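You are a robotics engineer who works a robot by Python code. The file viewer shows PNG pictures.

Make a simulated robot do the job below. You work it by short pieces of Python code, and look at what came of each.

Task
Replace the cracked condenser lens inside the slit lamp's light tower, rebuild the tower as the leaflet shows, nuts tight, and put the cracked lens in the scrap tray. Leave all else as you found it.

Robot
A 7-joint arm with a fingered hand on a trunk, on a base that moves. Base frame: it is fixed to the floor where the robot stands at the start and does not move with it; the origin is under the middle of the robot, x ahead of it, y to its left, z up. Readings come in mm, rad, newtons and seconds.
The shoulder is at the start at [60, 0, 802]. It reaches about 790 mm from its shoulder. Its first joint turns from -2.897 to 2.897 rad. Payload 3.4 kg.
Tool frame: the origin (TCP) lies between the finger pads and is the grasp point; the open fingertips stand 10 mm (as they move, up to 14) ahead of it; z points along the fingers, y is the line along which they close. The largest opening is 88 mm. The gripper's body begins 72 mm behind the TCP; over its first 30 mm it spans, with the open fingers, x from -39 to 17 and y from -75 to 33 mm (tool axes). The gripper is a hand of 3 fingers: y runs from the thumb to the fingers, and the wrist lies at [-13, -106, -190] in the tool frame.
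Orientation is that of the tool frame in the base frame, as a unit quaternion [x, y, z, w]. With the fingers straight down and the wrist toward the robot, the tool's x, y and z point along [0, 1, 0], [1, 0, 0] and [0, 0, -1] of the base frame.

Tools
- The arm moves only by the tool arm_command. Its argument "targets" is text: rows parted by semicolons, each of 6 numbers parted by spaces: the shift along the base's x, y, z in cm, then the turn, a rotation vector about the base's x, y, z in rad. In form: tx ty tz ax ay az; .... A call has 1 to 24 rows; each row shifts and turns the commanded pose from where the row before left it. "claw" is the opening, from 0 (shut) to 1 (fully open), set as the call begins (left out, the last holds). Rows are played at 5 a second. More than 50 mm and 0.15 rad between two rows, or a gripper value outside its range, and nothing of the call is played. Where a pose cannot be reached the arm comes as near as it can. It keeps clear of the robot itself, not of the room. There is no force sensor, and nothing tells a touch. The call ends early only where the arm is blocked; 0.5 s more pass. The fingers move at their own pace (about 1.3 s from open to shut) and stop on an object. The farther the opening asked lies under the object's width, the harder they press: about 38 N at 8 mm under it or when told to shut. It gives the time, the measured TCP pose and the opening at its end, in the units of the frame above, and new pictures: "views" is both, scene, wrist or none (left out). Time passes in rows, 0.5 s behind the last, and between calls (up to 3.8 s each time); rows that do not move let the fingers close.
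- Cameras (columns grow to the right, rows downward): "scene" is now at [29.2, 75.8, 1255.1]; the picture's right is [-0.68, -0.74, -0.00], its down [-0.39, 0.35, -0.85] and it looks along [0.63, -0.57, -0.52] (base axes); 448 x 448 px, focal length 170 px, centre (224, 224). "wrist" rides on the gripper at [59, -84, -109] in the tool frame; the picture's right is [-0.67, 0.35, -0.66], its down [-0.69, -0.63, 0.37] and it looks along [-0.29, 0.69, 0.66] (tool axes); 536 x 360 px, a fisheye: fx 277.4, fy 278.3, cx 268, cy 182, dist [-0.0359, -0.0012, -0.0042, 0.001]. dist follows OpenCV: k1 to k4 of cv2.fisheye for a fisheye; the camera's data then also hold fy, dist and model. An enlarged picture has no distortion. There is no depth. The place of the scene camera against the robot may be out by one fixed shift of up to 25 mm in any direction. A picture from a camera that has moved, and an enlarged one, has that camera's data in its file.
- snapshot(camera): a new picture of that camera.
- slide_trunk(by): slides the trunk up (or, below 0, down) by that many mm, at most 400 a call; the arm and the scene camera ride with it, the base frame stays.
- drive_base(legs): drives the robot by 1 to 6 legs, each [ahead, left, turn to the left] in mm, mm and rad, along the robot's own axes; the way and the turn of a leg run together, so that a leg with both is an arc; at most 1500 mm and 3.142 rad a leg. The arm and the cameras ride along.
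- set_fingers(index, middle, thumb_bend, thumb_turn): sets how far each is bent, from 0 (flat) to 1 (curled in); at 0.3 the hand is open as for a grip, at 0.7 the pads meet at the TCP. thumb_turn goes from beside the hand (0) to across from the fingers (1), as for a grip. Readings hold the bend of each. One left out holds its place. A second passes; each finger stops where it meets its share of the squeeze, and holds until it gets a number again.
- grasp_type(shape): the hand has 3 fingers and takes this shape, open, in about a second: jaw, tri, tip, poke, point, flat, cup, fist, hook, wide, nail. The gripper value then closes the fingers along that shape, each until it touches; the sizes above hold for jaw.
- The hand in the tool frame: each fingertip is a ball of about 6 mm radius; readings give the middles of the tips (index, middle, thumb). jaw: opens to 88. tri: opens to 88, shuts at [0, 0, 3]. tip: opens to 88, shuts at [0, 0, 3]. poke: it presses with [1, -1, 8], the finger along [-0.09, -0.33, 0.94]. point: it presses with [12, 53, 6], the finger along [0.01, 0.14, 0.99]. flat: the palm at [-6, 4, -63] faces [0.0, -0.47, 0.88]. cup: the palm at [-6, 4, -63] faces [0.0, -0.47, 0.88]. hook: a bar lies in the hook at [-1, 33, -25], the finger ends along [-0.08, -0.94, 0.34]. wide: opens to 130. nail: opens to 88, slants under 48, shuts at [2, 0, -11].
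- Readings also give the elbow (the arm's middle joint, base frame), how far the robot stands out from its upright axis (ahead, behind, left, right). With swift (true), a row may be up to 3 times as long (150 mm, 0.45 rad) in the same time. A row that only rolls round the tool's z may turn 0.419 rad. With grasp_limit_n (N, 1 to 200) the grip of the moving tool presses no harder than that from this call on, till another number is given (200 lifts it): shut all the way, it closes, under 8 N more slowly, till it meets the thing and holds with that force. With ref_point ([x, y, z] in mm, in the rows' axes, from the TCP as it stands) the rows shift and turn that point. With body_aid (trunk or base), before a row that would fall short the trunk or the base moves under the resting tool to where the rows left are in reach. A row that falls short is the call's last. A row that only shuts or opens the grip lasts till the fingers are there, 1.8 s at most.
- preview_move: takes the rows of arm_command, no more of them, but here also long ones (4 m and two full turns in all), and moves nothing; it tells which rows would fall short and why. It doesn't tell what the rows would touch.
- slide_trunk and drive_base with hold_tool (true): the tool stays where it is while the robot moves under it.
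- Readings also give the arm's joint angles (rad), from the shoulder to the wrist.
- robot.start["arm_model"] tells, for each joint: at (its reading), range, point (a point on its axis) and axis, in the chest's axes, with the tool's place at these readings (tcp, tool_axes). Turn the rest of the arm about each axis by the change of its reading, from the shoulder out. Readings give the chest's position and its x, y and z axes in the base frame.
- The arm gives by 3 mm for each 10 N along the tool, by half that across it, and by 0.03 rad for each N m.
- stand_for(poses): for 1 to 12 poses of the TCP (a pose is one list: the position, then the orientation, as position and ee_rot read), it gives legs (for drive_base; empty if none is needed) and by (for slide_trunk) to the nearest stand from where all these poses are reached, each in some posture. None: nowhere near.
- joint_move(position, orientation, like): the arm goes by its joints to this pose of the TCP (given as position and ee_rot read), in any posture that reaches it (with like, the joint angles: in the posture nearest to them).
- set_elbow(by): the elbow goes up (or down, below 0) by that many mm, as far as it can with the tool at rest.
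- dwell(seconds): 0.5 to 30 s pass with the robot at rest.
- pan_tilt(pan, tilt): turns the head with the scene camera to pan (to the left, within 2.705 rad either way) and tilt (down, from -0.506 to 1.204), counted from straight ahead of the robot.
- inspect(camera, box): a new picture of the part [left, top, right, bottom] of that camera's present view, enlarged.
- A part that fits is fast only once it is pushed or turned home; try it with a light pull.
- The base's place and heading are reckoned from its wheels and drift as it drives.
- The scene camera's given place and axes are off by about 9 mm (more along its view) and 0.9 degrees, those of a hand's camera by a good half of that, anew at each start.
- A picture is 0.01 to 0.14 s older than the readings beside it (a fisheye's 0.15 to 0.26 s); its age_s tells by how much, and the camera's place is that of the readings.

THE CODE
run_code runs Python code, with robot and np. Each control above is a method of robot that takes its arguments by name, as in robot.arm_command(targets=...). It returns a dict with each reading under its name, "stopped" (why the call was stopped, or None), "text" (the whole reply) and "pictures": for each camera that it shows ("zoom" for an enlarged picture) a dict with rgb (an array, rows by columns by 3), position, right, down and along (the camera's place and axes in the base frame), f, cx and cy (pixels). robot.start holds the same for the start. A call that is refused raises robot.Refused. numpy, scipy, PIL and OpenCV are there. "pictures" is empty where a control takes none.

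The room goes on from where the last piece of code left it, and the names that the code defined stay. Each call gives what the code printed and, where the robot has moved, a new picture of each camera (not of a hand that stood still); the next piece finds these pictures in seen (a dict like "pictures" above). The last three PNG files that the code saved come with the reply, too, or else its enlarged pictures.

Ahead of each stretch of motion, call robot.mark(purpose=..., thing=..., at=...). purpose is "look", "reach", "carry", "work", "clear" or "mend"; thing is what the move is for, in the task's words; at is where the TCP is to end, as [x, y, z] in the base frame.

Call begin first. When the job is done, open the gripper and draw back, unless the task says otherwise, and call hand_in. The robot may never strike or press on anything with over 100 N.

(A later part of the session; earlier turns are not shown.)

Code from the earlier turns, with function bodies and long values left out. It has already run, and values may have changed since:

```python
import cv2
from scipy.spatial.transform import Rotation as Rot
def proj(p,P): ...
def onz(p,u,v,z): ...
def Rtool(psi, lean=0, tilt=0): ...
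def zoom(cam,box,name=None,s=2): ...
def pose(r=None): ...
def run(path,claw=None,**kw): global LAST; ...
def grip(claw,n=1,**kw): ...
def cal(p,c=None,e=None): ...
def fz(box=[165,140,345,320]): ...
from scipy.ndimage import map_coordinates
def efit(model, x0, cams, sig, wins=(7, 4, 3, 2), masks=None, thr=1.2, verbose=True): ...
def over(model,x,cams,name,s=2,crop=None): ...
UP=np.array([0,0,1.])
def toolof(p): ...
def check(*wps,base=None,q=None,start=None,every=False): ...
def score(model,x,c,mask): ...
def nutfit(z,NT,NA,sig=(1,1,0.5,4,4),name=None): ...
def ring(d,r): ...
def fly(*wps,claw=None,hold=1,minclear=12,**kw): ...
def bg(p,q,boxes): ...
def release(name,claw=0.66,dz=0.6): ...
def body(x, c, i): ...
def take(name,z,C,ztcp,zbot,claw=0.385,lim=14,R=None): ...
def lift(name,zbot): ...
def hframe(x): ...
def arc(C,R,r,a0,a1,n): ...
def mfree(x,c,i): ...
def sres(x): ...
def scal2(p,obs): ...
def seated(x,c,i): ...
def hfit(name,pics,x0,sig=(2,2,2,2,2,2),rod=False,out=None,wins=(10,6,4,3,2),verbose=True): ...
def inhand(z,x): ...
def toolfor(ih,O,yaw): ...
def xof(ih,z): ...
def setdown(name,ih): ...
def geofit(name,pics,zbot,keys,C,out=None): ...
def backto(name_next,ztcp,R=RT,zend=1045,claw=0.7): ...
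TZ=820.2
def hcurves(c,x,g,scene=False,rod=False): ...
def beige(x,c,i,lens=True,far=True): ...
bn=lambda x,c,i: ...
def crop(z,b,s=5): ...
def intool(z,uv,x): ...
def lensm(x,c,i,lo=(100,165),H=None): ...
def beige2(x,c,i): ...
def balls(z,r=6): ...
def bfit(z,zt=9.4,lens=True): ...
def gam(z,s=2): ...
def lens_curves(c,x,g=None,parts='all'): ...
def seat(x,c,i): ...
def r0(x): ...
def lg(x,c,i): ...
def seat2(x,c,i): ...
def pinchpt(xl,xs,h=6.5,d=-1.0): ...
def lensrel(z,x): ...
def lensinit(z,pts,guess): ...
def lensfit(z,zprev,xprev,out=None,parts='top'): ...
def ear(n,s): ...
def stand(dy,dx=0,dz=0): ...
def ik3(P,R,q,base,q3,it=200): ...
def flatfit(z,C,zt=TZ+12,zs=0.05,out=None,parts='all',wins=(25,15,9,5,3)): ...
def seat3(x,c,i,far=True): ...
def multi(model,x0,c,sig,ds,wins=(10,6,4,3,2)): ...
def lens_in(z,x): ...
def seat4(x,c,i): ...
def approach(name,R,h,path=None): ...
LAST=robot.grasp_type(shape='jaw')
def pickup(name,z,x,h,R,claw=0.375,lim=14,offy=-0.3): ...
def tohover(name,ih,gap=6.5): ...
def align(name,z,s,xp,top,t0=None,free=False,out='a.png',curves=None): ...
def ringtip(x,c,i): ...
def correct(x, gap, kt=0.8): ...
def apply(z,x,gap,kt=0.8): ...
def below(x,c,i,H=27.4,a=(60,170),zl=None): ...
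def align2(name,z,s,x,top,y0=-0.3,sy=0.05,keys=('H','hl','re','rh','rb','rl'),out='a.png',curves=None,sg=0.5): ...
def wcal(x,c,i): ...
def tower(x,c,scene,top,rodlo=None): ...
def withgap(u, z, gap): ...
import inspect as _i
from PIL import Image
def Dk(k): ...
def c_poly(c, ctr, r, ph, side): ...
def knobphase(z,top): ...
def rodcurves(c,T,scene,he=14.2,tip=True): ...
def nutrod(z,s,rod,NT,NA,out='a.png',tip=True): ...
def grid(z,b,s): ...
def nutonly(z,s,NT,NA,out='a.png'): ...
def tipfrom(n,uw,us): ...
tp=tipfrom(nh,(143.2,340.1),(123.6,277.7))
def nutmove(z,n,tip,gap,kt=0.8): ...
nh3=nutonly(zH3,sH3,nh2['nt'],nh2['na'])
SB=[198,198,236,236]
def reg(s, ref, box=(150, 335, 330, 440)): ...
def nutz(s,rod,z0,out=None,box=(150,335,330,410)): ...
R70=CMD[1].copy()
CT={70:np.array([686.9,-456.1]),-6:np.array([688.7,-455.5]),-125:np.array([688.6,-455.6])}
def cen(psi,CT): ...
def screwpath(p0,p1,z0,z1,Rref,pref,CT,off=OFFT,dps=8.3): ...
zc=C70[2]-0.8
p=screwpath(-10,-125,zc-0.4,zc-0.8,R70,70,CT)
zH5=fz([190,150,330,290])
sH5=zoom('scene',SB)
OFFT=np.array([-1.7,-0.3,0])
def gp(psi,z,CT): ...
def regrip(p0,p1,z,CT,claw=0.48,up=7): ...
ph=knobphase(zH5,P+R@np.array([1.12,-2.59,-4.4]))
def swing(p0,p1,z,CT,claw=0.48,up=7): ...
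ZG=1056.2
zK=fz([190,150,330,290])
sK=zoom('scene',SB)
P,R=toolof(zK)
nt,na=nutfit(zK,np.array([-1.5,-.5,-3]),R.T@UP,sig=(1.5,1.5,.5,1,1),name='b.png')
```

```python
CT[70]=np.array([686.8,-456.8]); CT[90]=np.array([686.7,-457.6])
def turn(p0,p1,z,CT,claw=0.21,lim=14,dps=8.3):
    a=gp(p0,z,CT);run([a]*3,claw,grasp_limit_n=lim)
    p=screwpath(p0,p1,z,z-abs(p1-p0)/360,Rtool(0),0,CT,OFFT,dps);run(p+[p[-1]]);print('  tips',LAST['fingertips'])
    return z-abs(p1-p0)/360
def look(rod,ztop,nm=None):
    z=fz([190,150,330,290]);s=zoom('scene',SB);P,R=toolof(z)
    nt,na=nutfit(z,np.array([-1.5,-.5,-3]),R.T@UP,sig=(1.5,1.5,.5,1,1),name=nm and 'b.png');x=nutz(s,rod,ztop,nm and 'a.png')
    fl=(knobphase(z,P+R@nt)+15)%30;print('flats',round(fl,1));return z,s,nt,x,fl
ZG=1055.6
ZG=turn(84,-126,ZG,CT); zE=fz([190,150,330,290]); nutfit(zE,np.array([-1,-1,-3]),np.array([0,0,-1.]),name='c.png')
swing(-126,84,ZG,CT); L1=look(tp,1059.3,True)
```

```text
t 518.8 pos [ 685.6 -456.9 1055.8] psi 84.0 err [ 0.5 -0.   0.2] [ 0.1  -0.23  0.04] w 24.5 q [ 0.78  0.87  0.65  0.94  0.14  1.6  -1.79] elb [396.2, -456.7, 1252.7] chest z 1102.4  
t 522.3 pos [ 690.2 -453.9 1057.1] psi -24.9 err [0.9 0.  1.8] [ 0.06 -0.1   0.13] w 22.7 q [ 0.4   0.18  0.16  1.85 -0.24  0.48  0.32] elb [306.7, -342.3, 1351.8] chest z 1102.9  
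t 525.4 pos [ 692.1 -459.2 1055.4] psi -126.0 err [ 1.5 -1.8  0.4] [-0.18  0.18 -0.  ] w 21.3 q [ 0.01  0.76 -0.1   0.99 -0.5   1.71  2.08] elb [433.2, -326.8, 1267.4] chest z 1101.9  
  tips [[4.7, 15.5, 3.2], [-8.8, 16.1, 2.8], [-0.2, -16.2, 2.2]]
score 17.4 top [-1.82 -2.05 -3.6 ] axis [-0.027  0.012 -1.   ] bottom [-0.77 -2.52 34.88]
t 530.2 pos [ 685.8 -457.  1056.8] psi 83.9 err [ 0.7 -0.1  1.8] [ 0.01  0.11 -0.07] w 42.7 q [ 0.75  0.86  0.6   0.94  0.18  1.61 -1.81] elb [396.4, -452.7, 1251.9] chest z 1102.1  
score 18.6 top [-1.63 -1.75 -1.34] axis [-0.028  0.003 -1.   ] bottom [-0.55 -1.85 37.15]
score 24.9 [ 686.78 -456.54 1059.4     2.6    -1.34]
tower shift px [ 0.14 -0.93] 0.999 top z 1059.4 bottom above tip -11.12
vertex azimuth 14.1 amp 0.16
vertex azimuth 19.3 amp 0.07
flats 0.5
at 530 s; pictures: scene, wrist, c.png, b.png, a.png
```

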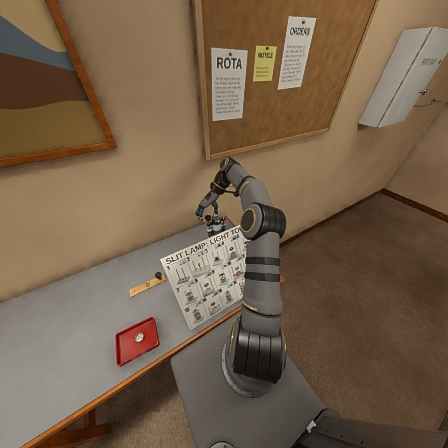

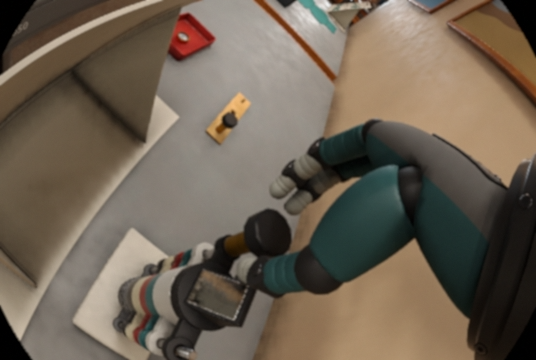

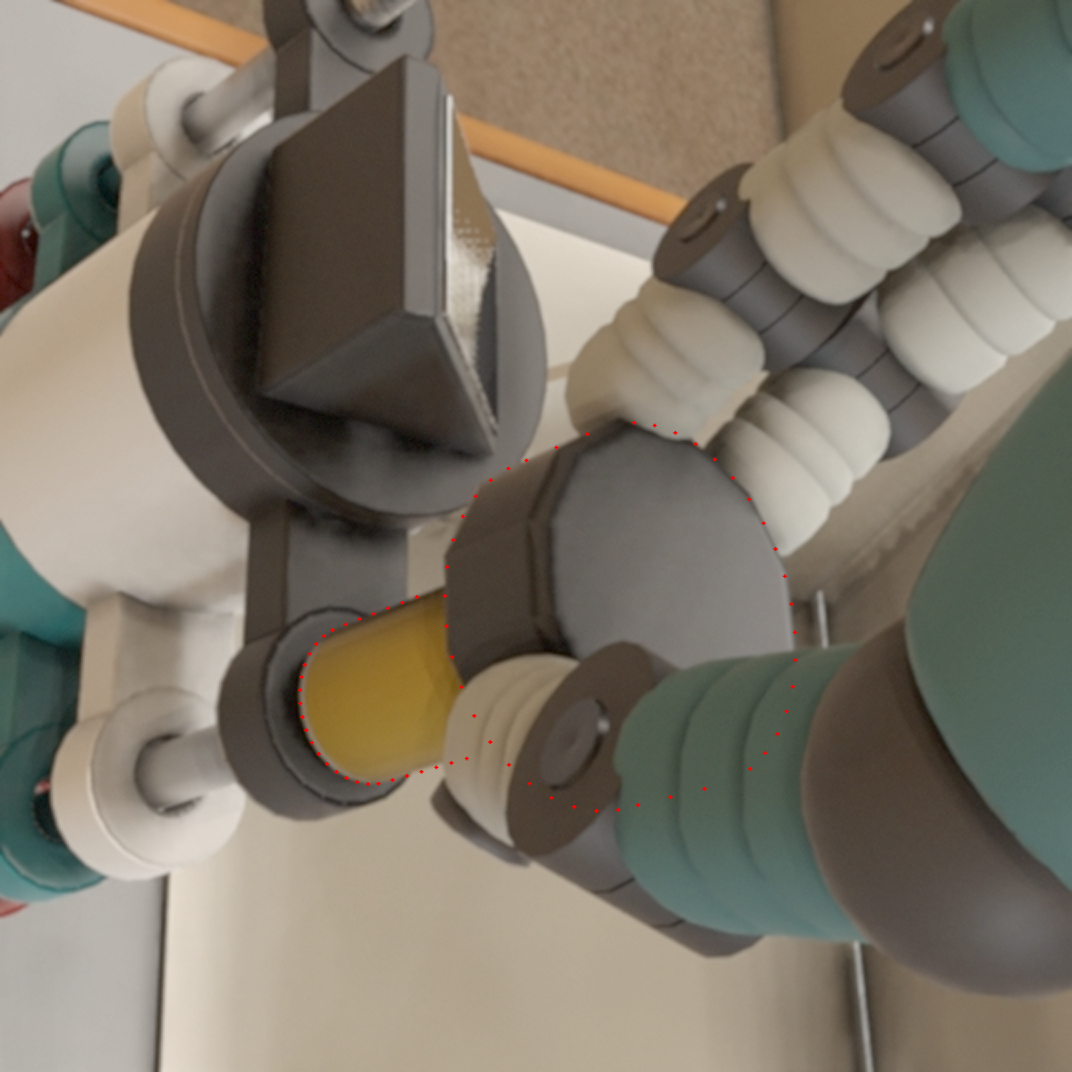

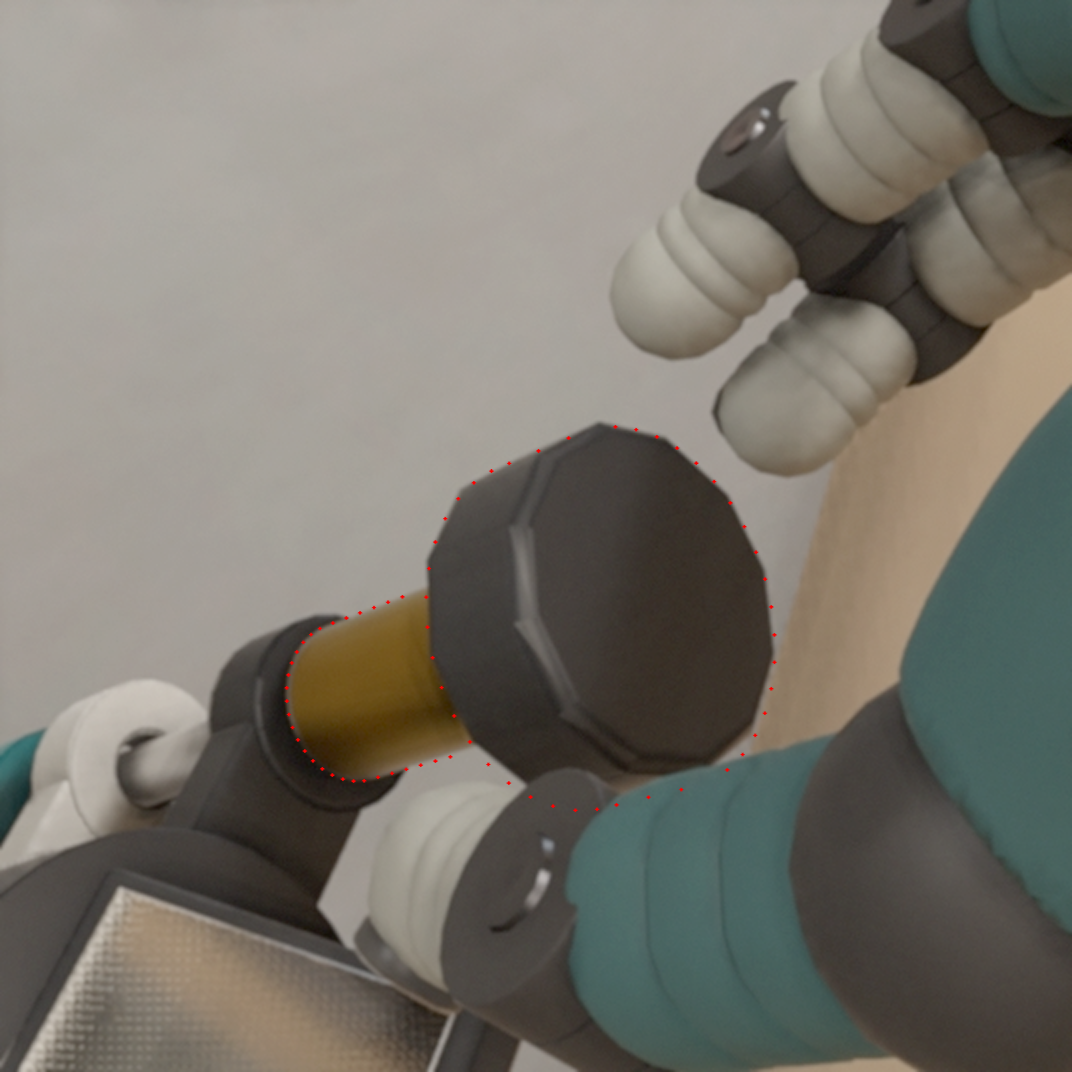

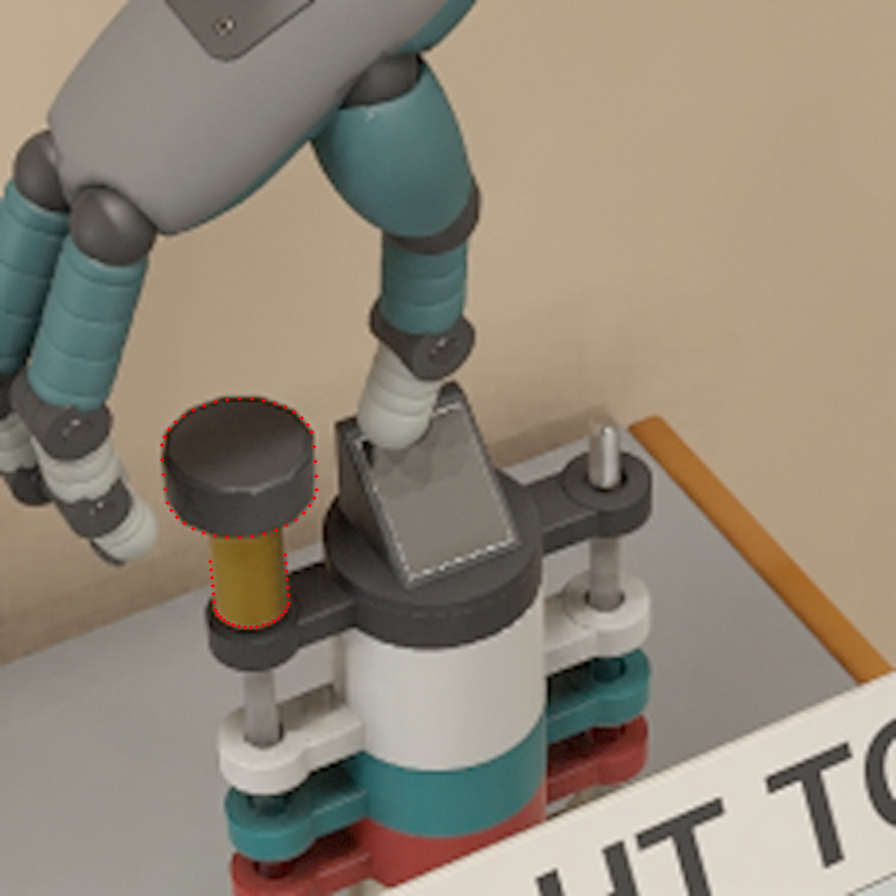

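```python
def turn(p0,p1,z,CT,claw=0.21,lim=14,n=None):
    a=gp(p0,z,CT);run([a]*3,claw,grasp_limit_n=lim)
    n=n or min(24,int(np.ceil(abs(p1-p0)/8.5+0.9)));w=np.r_[.6,np.ones(n-2),.5];f=np.cumsum(w)/w.sum()
    run([gp(p0+(p1-p0)*t,z-abs(p1-p0)*t/360,CT) for t in f]);print('  tips',LAST['fingertips'])
    return z-abs(p1-p0)/360
def nextstart(pe,lo=58): return lo+(pe-lo)%30
ZG-=0.8; ps=87; zt=1059.4; LOG=[]
for k in range(3):
    pe=max(ps-196,-126)
    ZG=turn(ps,pe,ZG,CT); ps=nextstart(pe+2)
    swing(pe,ps,ZG,CT); L=look(tp,zt-0.5,True); LOG.append(L)
    dz=L[3][2]-zt; zt=L[3][2]; print('=== stroke',k,'dz',round(dz,2),'next start',ps,'flats',round(L[4],1))
    if dz>-0.3: break
```

```text
t 531.4 pos [ 685.6 -458.  1054.5] psi 86.8 err [ 0.6 -0.9  0.3] [ 0.    0.   -0.21] w 22.5 q [ 0.74  0.88  0.6   0.9   0.17  1.65 -1.84] elb [400.3, -453.1, 1246.5] chest z 1102.1  
t 536.7 pos [ 693.6 -457.3 1055.8] psi -108.8 err [ 2.9 -0.4  2.1] [-0.23  0.04  0.24] w 21.0 q [-0.06  0.61 -0.16  1.24 -0.55  1.47  1.89] elb [409.1, -314.1, 1293.8] chest z 1101.9  
  tips [[6.0, 15.4, 3.1], [-8.6, 17.5, 2.7], [0.1, -15.7, 2.3]]
t 541.3 pos [ 685.5 -456.  1055.7] psi 73.1 err [0.3 0.1 2. ] [-0.03 -0.23  0.09] w 41.5 q [ 0.8   0.75  0.57  1.11  0.27  1.44 -1.72] elb [374.9, -449.3, 1271.4] chest z 1102.2  
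score 17.3 top [-1.61 -1.97 -2.6 ] axis [-0.029  0.008 -1.   ] bottom [-0.51 -2.29 35.88]
score 24.8 [ 686.73 -456.57 1058.83    2.54   -1.27]
tower shift px [-0.01  0.09] 1.0 top z 1058.83 bottom above tip -11.69
vertex azimuth 2.7 amp 0.17
vertex azimuth 4.6 amp 0.1
flats 18.4
=== stroke 0 dz -0.57 next start 73 flats 18.4
t 542.8 pos [ 685.2 -455.9 1055.3] psi 73.1 err [-0.   0.2  1.6] [-0.03 -0.23  0.09] w 22.6 q [ 0.8   0.75  0.57  1.11  0.27  1.44 -1.72] elb [374.9, -449.3, 1271.4] chest z 1102.1  
t 548.2 pos [ 694.  -459.2 1055.4] psi -122.9 err [ 3.4 -1.8  2.3] [-0.14 -0.08  0.12] w 20.7 q [-0.06  0.74 -0.21  1.04 -0.45  1.65  2.02] elb [427.2, -315.6, 1273.9] chest z 1100.8  
  tips [[4.8, 14.9, 2.7], [-9.0, 17.0, 2.8], [-0.5, -17.3, 2.0]]
t 552.8 pos [ 686.4 -456.  1056.1] psi 59.3 err [ 0.7 -0.6  3. ] [-0.03 -0.11  0.26] w 40.4 q [ 0.83  0.62  0.52  1.29  0.36  1.25 -1.59] elb [356.3, -435.7, 1293.1] chest z 1101.9  
score 17.9 top [-0.85 -1.98 -2.17] axis [-0.027  0.006 -1.   ] bottom [ 0.19 -2.19 36.32]
score 24.9 [ 686.78 -456.61 1058.22    2.52   -1.23]
tower shift px [0.02 0.17] 0.999 top z 1058.22 bottom above tip -12.31
vertex azimuth 18.6 amp 0.17
vertex azimuth 5.9 amp 0.06
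flats 2.5
=== stroke 1 dz -0.61 next start 59 flats 2.5
t 554.4 pos [ 686.  -455.8 1055.7] psi 59.0 err [ 0.3 -0.4  2.6] [-0.11  0.03  0.04] w 22.3 q [ 0.83  0.62  0.52  1.29  0.36  1.25 -1.59] elb [356.3, -435.7, 1293.1] chest z 1101.9  
t 559.6 pos [ 693.3 -459.3 1055.5] psi -125.9 err [ 2.7 -1.9  2.9] [-0.22  0.07  0.11] w 22.6 q [-0.07  0.77 -0.24  1.   -0.42  1.69  2.04] elb [436.1, -314.7, 1264.4] chest z 1101.9  
  tips [[5.5, 15.6, 3.7], [-8.9, 17.6, 2.6], [-0.1, -15.3, 1.8]]
t 564.6 pos [ 685.7 -457.8 1055.2] psi 86.3 err [ 0.7 -0.8  2.6] [0.12 0.11 0.33] w 42.3 q [ 0.71  0.86  0.53  0.9   0.22  1.65 -1.86] elb [401.2, -448.8, 1246.9] chest z 1101.8  
score 17.7 top [-1.44 -1.97 -1.75] axis [-0.024  0.006 -1.   ] bottom [-0.53 -2.19 36.74]
score 24.9 [ 686.75 -456.57 1057.76    2.61   -1.26]
tower shift px [ 0.17 -0.16] 1.0 top z 1057.76 bottom above tip -12.76
vertex azimuth 16.1 amp 0.17
vertex azimuth 24.3 amp 0.06
flats 2.7
=== stroke 2 dz -0.46 next start 86 flats 2.7
at 565 s; pictures: scene, wrist, b.png, a.png
```

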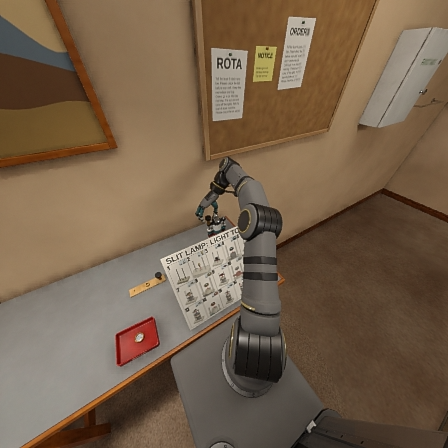

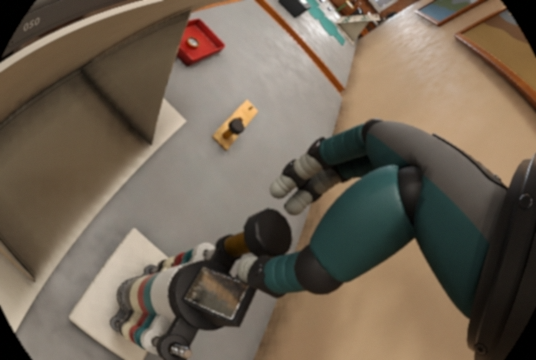

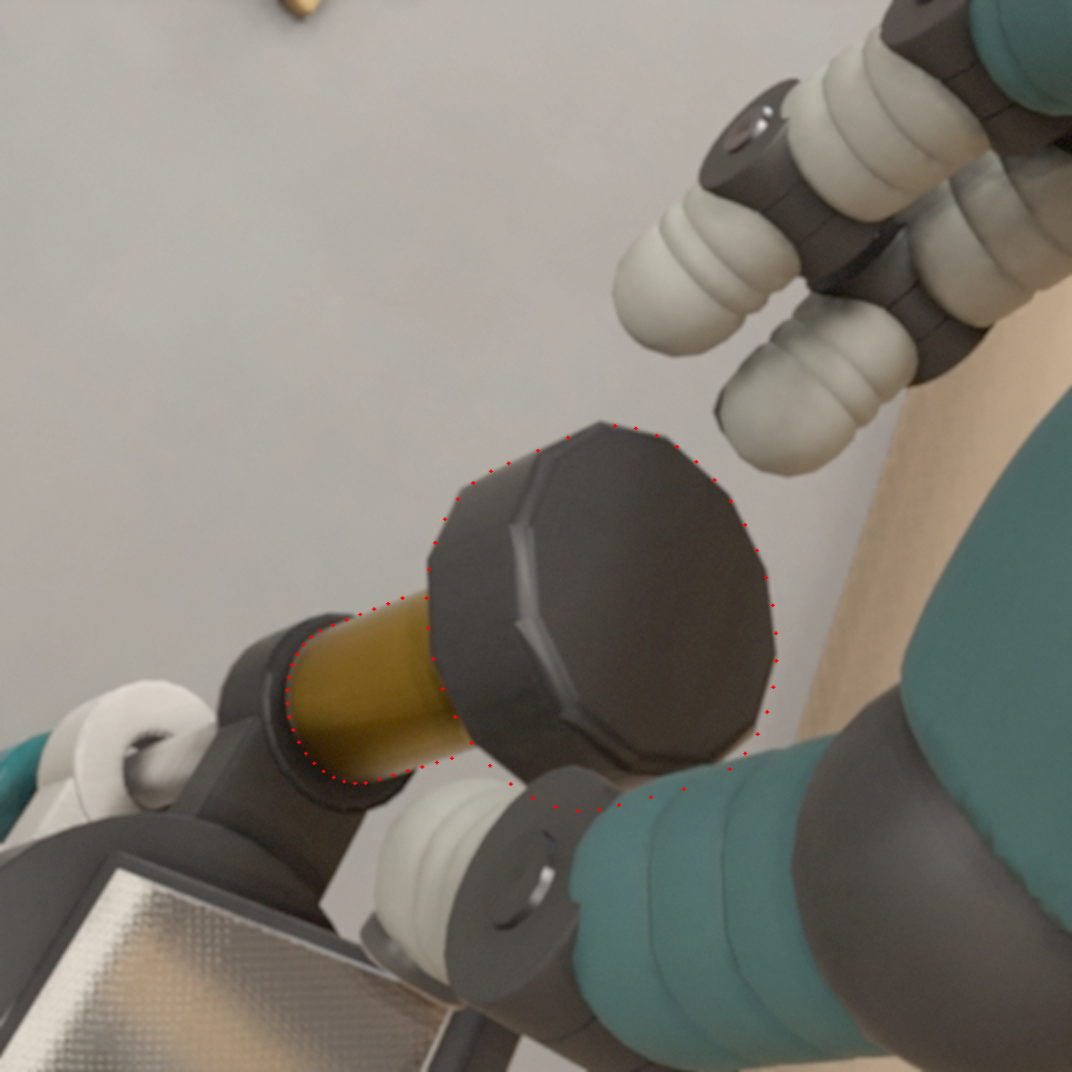

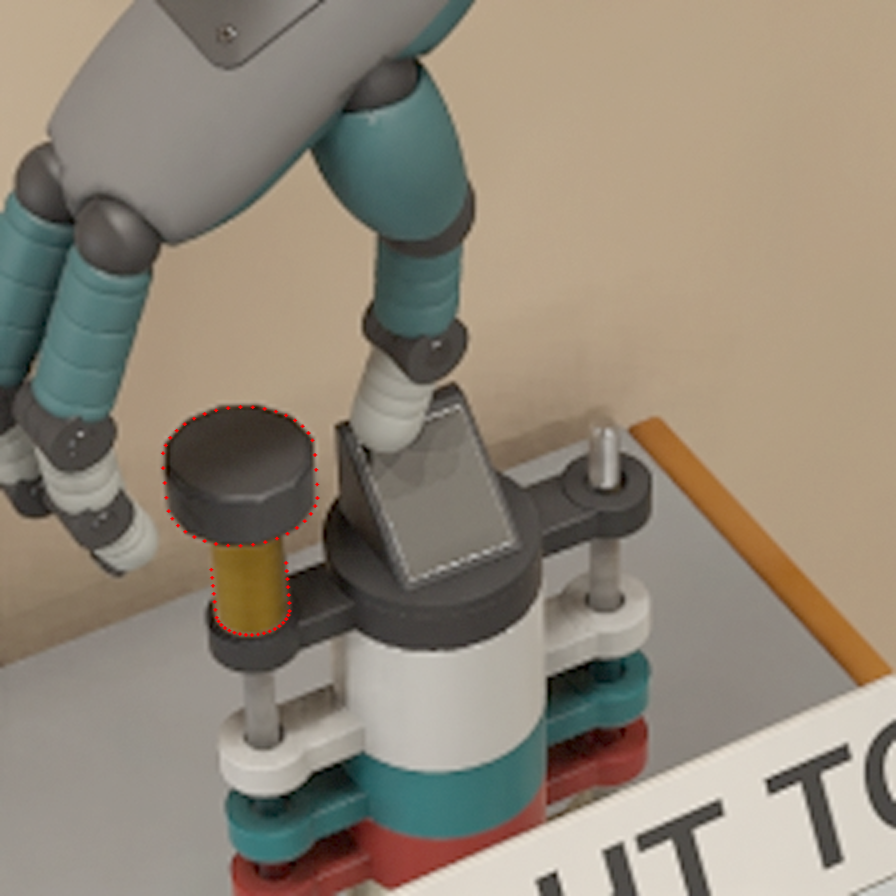

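```python
def wfull():
    p=robot.snapshot(camera='wrist')['pictures']['wrist'];p['tool']=pose();return p
w0=wfull(); zf=zoom('wrist',[55,195,215,355],'a.png',1.7); zf['tool']=pose()
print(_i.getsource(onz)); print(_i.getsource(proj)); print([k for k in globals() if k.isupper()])
```

```text
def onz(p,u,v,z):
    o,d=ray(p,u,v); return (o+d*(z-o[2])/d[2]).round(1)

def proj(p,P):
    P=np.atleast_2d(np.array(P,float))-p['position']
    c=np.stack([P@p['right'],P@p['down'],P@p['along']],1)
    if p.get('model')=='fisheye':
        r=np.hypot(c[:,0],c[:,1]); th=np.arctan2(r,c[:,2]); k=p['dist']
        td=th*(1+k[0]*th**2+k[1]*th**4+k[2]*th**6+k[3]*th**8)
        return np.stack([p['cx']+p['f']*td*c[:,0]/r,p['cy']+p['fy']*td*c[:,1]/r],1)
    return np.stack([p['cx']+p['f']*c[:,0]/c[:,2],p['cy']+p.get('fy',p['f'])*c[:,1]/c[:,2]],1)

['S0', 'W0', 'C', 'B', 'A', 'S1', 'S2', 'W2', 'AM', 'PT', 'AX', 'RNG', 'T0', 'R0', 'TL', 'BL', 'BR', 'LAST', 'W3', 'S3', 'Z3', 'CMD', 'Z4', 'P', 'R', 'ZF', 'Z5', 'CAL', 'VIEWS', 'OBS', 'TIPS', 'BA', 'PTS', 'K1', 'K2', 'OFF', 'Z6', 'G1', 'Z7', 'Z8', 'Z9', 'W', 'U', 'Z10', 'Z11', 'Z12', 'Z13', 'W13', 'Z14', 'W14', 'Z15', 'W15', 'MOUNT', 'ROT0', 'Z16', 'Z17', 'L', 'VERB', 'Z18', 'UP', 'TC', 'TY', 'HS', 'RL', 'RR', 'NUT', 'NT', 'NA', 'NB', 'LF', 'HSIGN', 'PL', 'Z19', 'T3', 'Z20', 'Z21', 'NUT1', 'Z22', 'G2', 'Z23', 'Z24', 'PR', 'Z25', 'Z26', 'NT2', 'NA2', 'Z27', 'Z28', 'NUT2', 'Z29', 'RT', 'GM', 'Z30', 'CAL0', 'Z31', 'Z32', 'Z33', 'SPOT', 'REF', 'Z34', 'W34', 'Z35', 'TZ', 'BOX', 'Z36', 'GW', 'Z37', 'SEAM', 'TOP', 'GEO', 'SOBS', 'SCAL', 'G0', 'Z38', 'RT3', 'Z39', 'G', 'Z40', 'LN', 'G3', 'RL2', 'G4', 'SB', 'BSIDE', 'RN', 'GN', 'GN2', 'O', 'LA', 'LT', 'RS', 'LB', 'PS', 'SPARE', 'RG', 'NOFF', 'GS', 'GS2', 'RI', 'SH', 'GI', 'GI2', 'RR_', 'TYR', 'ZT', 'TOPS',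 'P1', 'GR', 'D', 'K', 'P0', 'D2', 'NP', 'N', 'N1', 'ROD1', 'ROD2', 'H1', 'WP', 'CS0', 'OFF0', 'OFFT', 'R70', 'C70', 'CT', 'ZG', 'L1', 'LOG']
at 565 s; pictures: a.png
```

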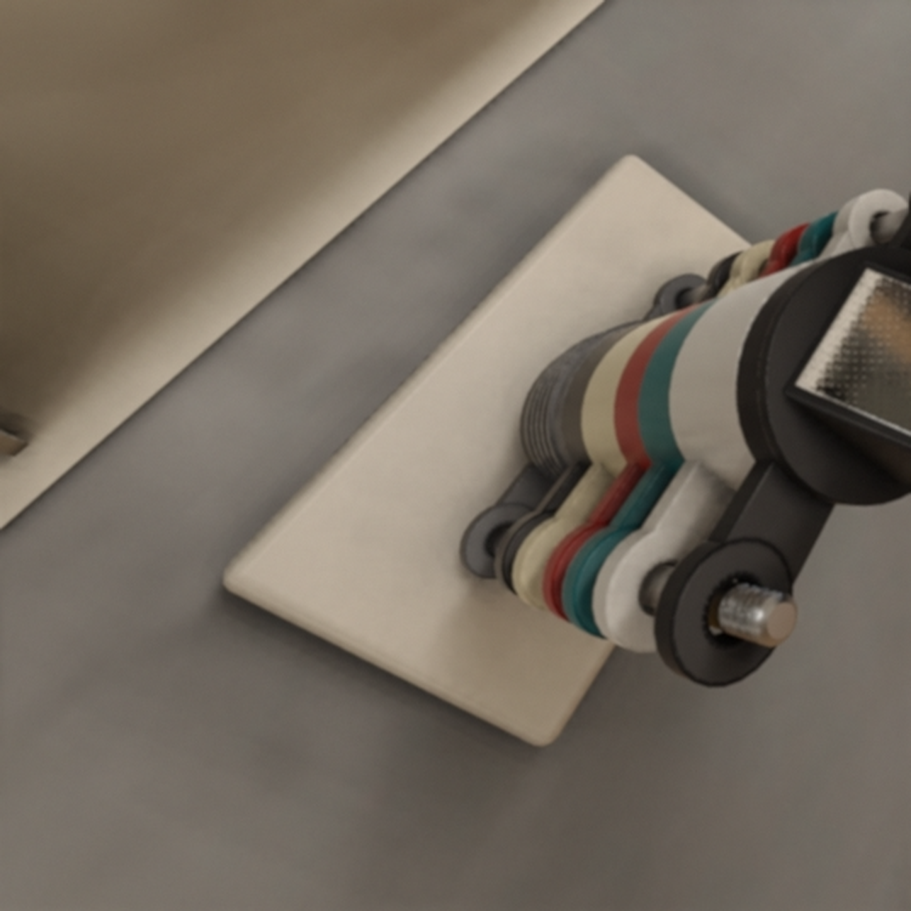

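```python
c=cal(zf);cor=[onz(c,u/1.7,v/1.7,TZ+6) for u,v in((632,150),(220,582),(548,750))];print(cor,np.linalg.norm(cor[0]-cor[1]),np.linalg.norm(cor[2]-cor[1]))
PW,PLN=np.linalg.norm(cor[2]-cor[1])/2,np.linalg.norm(cor[0]-cor[1])/2
def plate(x,c,i):
    R=Rot.from_euler('z',x[2],degrees=True).as_matrix();w,l=x[3],x[4];cs_=[np.r_[x[:2],TZ+6]+R@[a*w,b*l,0] for a,b in((-1,1),(-1,-1),(1,-1),(1,1))];Ps=[];Ts=[]
    for k in range(4):
        A,B=cs_[k],cs_[(k+1)%4]
        for t in np.linspace(.06,.94,26 if k%2==0 else 16): Ps.append(A+(B-A)*t);Ts.append((B-A)/np.linalg.norm(B-A))
    return np.array(Ps),np.array(Ts)
ctr=(cor[0]+cor[2])/2;e=cor[0]-cor[1]
PX=np.r_[ctr[:2],np.degrees(np.arctan2(-e[0],e[1])),PW,PLN]
def platefit(w=None,x0=None,out=None):
    w=w or wfull();c=cal(w);x0=PX if x0 is None else x0
    occ=[[proj(c,[[686+a,-494+b,z] for a,b,z in q]) for q in ()]]
    hull=cv2.convexHull(np.float32(proj(c,[[x0[0]+a,x0[1]+b,z] for a in(-22,22) for b in(-48,48) for z in(835,1040)])))[:,0]
    hand=np.array([[240,245],[270,180],[330,120],[536,120],[536,360],[240,320]],float)
    mk=[hull*2,hand*2];best=None
    for dy in(0,-5,-12,-20):
        y=x0.copy();y[2]+=dy
        if dy: y[:2]+=Rot.from_euler('z',dy,degrees=True).as_matrix()[:2,:2]@(x0[:2]-PIV)-(x0[:2]-PIV)
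        y=efit(plate,y,[c],[3,3,4,.7,.7],wins=(5,3,2),masks=[mk],verbose=False);s=score(plate,y,c,mk)
        if best is None or s>best[0]+.3:best=(s,y)
    if out: over(plate,best[1],[c],out,2)
    print('plate',best[1].round(1),'score',round(best[0],1));return best[1]
PIV=np.array([688.,-456])
PX=platefit(w0,out='a.png')
```

```text
[array([ 643.4, -418.9,  826.2]), array([ 634. , -564.7,  826.2]), array([ 732.5, -571.6,  826.2])] 146.10270360263706 98.74137937055569
plate [ 687.4 -495.4   -3.7   49.4   73.1] score 14.8
at 565 s; pictures: a.png
```

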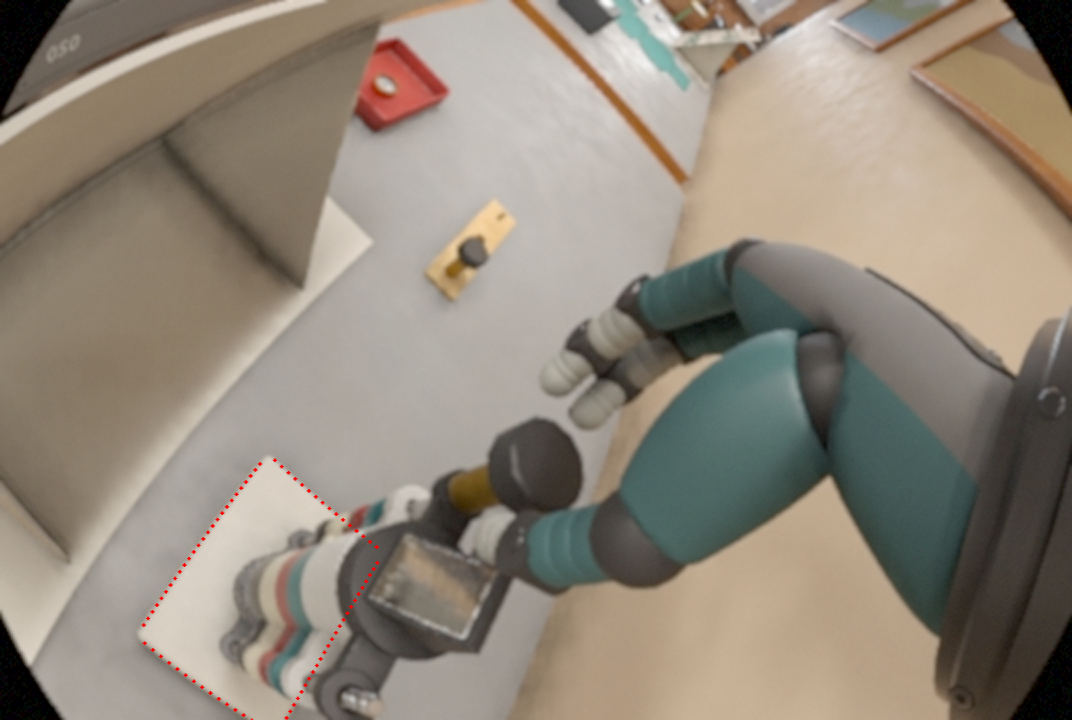

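```python
import io,contextlib
def quiet(f,*a,**k):
    with contextlib.redirect_stdout(io.StringIO()): return f(*a,**k)
def phase1(z,top):
    c=cal(z);v=c['position']-top;az=np.arctan2(v[1],v[0]);im=cv2.GaussianBlur((255*(z['rgb']/255.)**0.6).astype(np.float32).mean(2),(0,0),0.8)
    ctr=top-[0,0,.8];a0=az+np.pi;a=a0+np.radians(np.arange(-35,72.1,1.5));rs=np.arange(12,15.5,.03);rr=[]
    for b in a:
        uv=proj(c,ctr+rs[:,None]*[np.cos(b),np.sin(b),0]);g=np.gradient(map_coordinates(im,[uv[:,1]-.5,uv[:,0]-.5],order=3));rr.append(rs[g.argmax()])
    rr=np.array(rr);rr-=np.polyval(np.polyfit(a-a0,rr,3),a-a0);rr=np.clip(rr,-.4,.4);s=(rr*np.exp(12j*a)).mean();return (np.degrees(np.angle(s))/12+15)%30,abs(s)*2
def watch(psi):
    z=fz([190,150,330,290]);P,R=toolof(z);nt,na=quiet(nutfit,z,np.array([-1.5,-1.5,-3]),R.T@UP,sig=(1.5,1.5,.5,1,1))
    fl,amp=phase1(z,P+R@nt);px=quiet(platefit);rel=(fl-psi+15)%30-15
    print('psi',psi,'knob in tool',nt.round(1),'lag %.1f (amp %.2f)'%(rel,amp),'plate',px[:3].round(1),'tips',LAST['fingertips']);return z,rel,px
def seg(p0,p1,z,CT,hold=1):
    n=int(np.ceil(abs(p1-p0)/8.5+0.9));w=np.r_[.6,np.ones(n-2),.5];f=np.cumsum(w)/w.sum()
    p=[gp(p0+(p1-p0)*t,z-abs(p1-p0)*t/360,CT) for t in f];run(p+[p[-1]]*hold);return z-abs(p1-p0)/360
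CT[-125]=np.array([688.3,-455.9]); ZG-=0.9
run([gp(89,ZG,CT)]*3,0.21,grasp_limit_n=14); Ws=[watch(89)]
ps=89
for pe in (-50,-85,-121):
    ZG=seg(ps,pe,ZG,CT); ps=pe; Ws.append(watch(pe))
    if Ws[-1][2][2]<PX[2]-2 or abs(Ws[-1][1]-Ws[0][1])>7: break
Image.fromarray(np.hstack([crop(w[0],(130,130,450,450),1.3) for w in Ws])).save('c.png')
```

```text
t 565.7 pos [ 685.9 -458.9 1053.7] psi 89.2 err [ 0.9 -1.7  2. ] [ 0.11 -0.    0.2 ] w 27.1 q [ 0.69  0.89  0.53  0.86  0.21  1.68 -1.89] elb [406.6, -446.7, 1244.5] chest z 1101.8  
psi 89 knob in tool [-1.8 -1.7 -3.6] lag -2.1 (amp 0.15) plate [ 687.8 -495.7   -4.2] tips [[5.4, 16.6, 1.2], [-9.3, 19.2, 2.5], [1.0, -16.9, 2.0]]
t 570.1 pos [ 692.2 -452.7 1054.3] psi -49.7 err [2.5 1.9 3. ] [-0.25  0.03  0.35] w 21.4 q [ 0.04  0.24 -0.1   1.78 -0.61  0.7   1.08] elb [324.0, -322.0, 1351.3] chest z 1101.7  
psi -50 knob in tool [-2.  -1.3 -3.1] lag -8.2 (amp 0.08) plate [ 686.1 -497.1   -4.3] tips [[5.0, 16.6, 2.9], [-9.0, 18.2, 2.5], [0.7, -15.5, 1.7]]
t 571.7 pos [ 693.  -456.8 1054.6] psi -84.4 err [ 3.  -1.   3.4] [-0.46 -0.02  0.62] w 21.3 q [-0.09  0.43 -0.18  1.52 -0.63  1.14  1.62] elb [368.4, -309.0, 1326.9] chest z 1101.7  
psi -85 knob in tool [-1.8 -1.4 -3. ] lag -12.0 (amp 0.11) plate [ 683.6 -498.8   -6.3] tips [[5.0, 16.6, 2.9], [-9.0, 18.2, 2.5], [0.9, -15.6, 2.5]]
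at 572 s; pictures: scene, wrist, c.png
```

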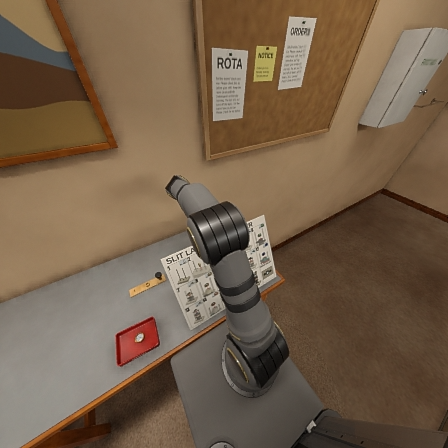

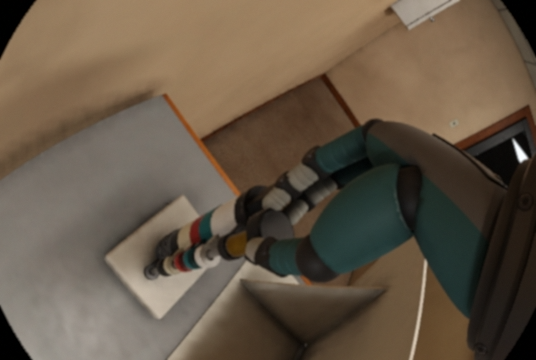

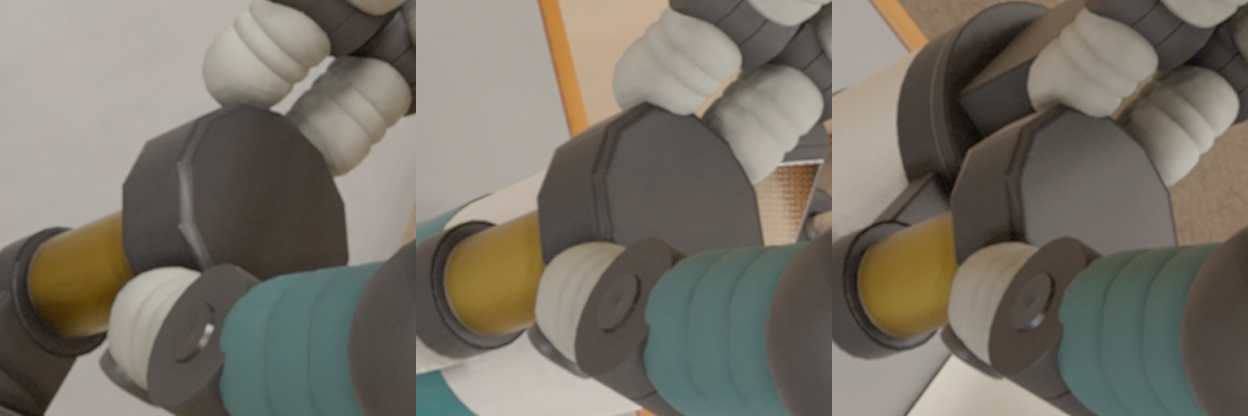

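```python
Image.fromarray(np.hstack([crop(w[0],(130,180,400,420),2.2) for w in Ws])).save('c.png')
px=platefit(out='a.png')
zp=zoom('wrist',[90,180,250,340],'b.png',1.7); zp['tool']=pose()
```

```text
plate [ 683.6 -498.7   -6.3   49.7   73.1] score 16.7
at 572 s; pictures: c.png, a.png, b.png
```

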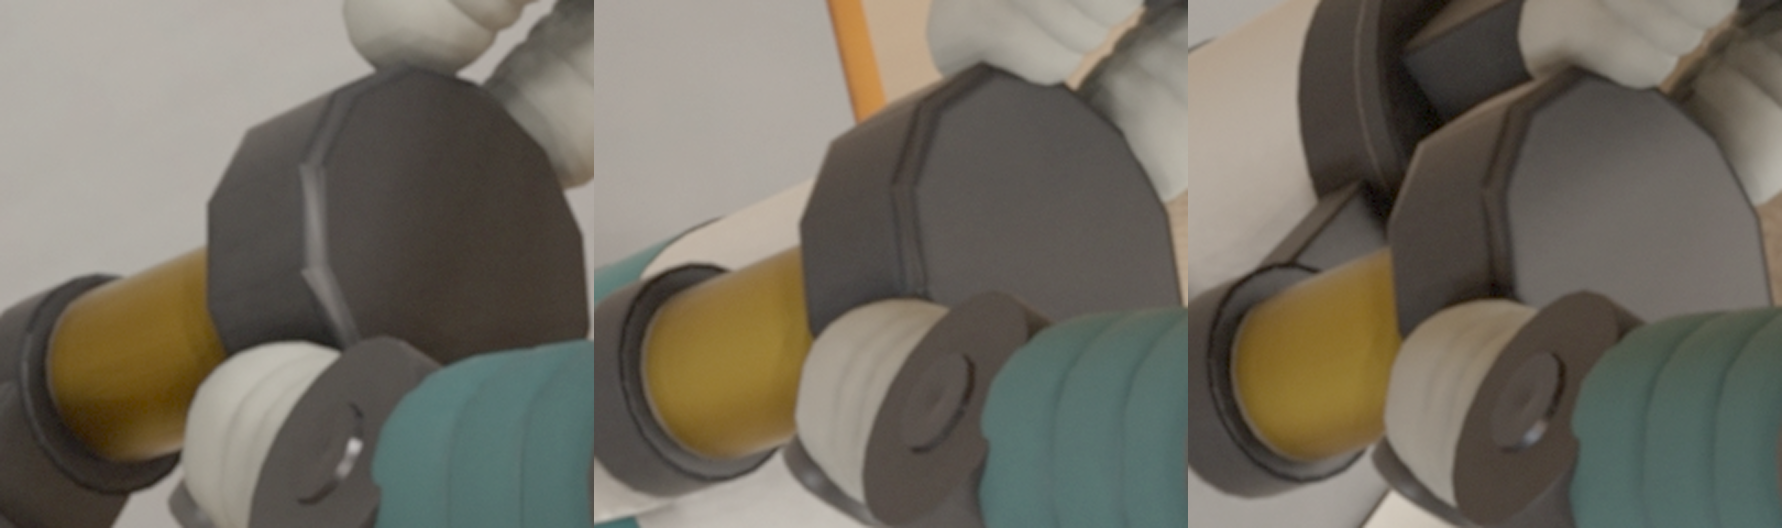

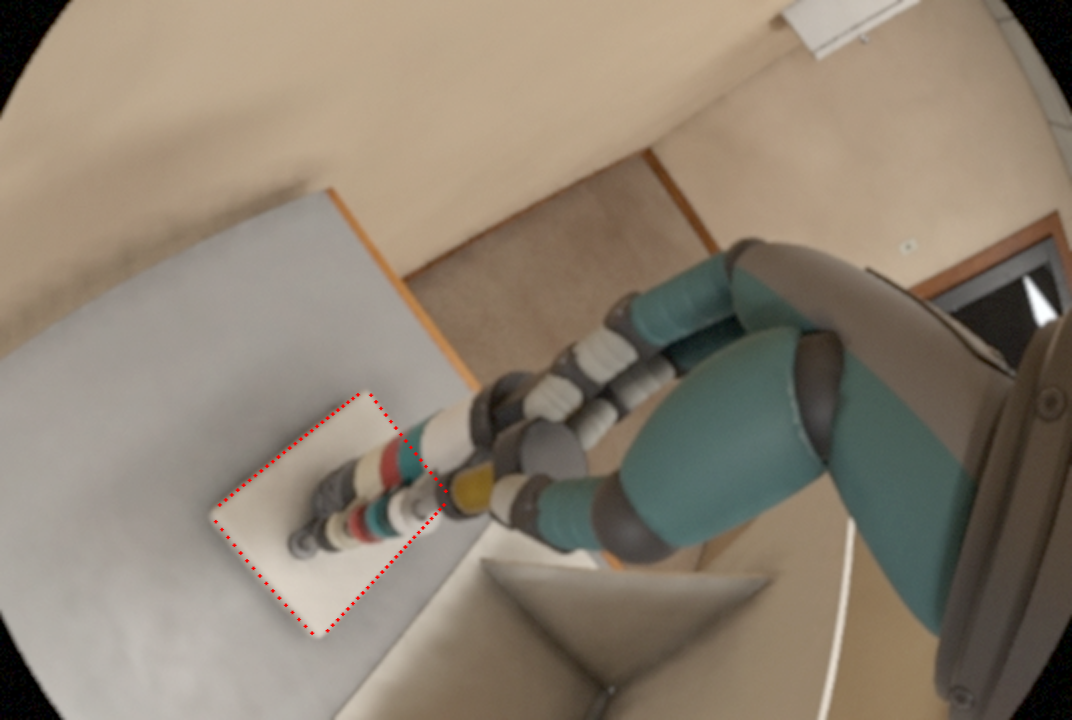

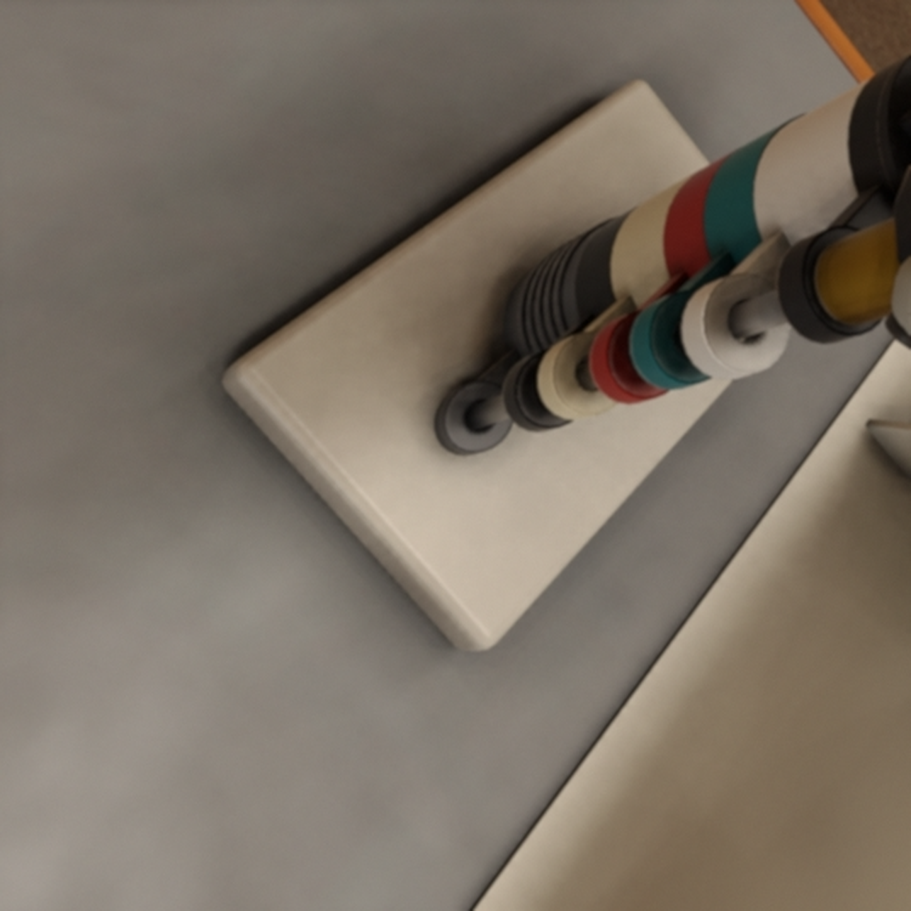

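```python
def edge(z,a,b,h,s=1.7):
    c=cal(z);A=np.array(onz(c,a[0]/s,a[1]/s,TZ+h));B=np.array(onz(c,b[0]/s,b[1]/s,TZ+h));e=B-A;e*=np.sign(e[1]);return round(float(np.degrees(np.arctan2(-e[0],e[1]))),2),round(float(A[0]+(B[0]-A[0])*(-470-A[1])/(B[1]-A[1])),1)
print('before: leaflet',edge(zf,(0,530),(605,0),1),'plate',edge(zf,(226,570),(625,158),2))
print('now: leaflet',edge(zp,(472,910),(893,345),1),'plate',edge(zp,(495,643),(728,388),12))
```

```text
before: leaflet (-2.74, 594.0) plate (-4.17, 640.0)
now: leaflet (-5.54, 594.9) plate (-6.97, 638.0)
at 572 s; pictures: none, as the robot has not moved
```

```python
ZG=seg(-85,-121,ZG,CT); Ws.append(watch(-121))
Image.fromarray(np.hstack([crop(w[0],(130,180,400,420),2.2) for w in Ws[-3:]])).save('c.png')
zp2=zoom('wrist',[90,160,250,320],'b.png',1.7); zp2['tool']=pose()
```

```text
t 573.4 pos [ 693.5 -457.8 1054.1] psi -120.6 err [ 3.9 -0.8  3. ] [-0.61 -0.07  0.4 ] w 21.3 q [-0.09  0.72 -0.25  1.08 -0.44  1.61  1.99] elb [426.3, -309.1, 1279.2] chest z 1103.0  
psi -121 knob in tool [-2.1 -1.8 -3.2] lag -8.7 (amp 0.09) plate [ 683.6 -499.2   -5.8] tips [[5.1, 15.0, 3.0], [-9.0, 18.2, 2.5], [0.6, -16.5, 2.9]]
at 573 s; pictures: scene, wrist, c.png, b.png
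```

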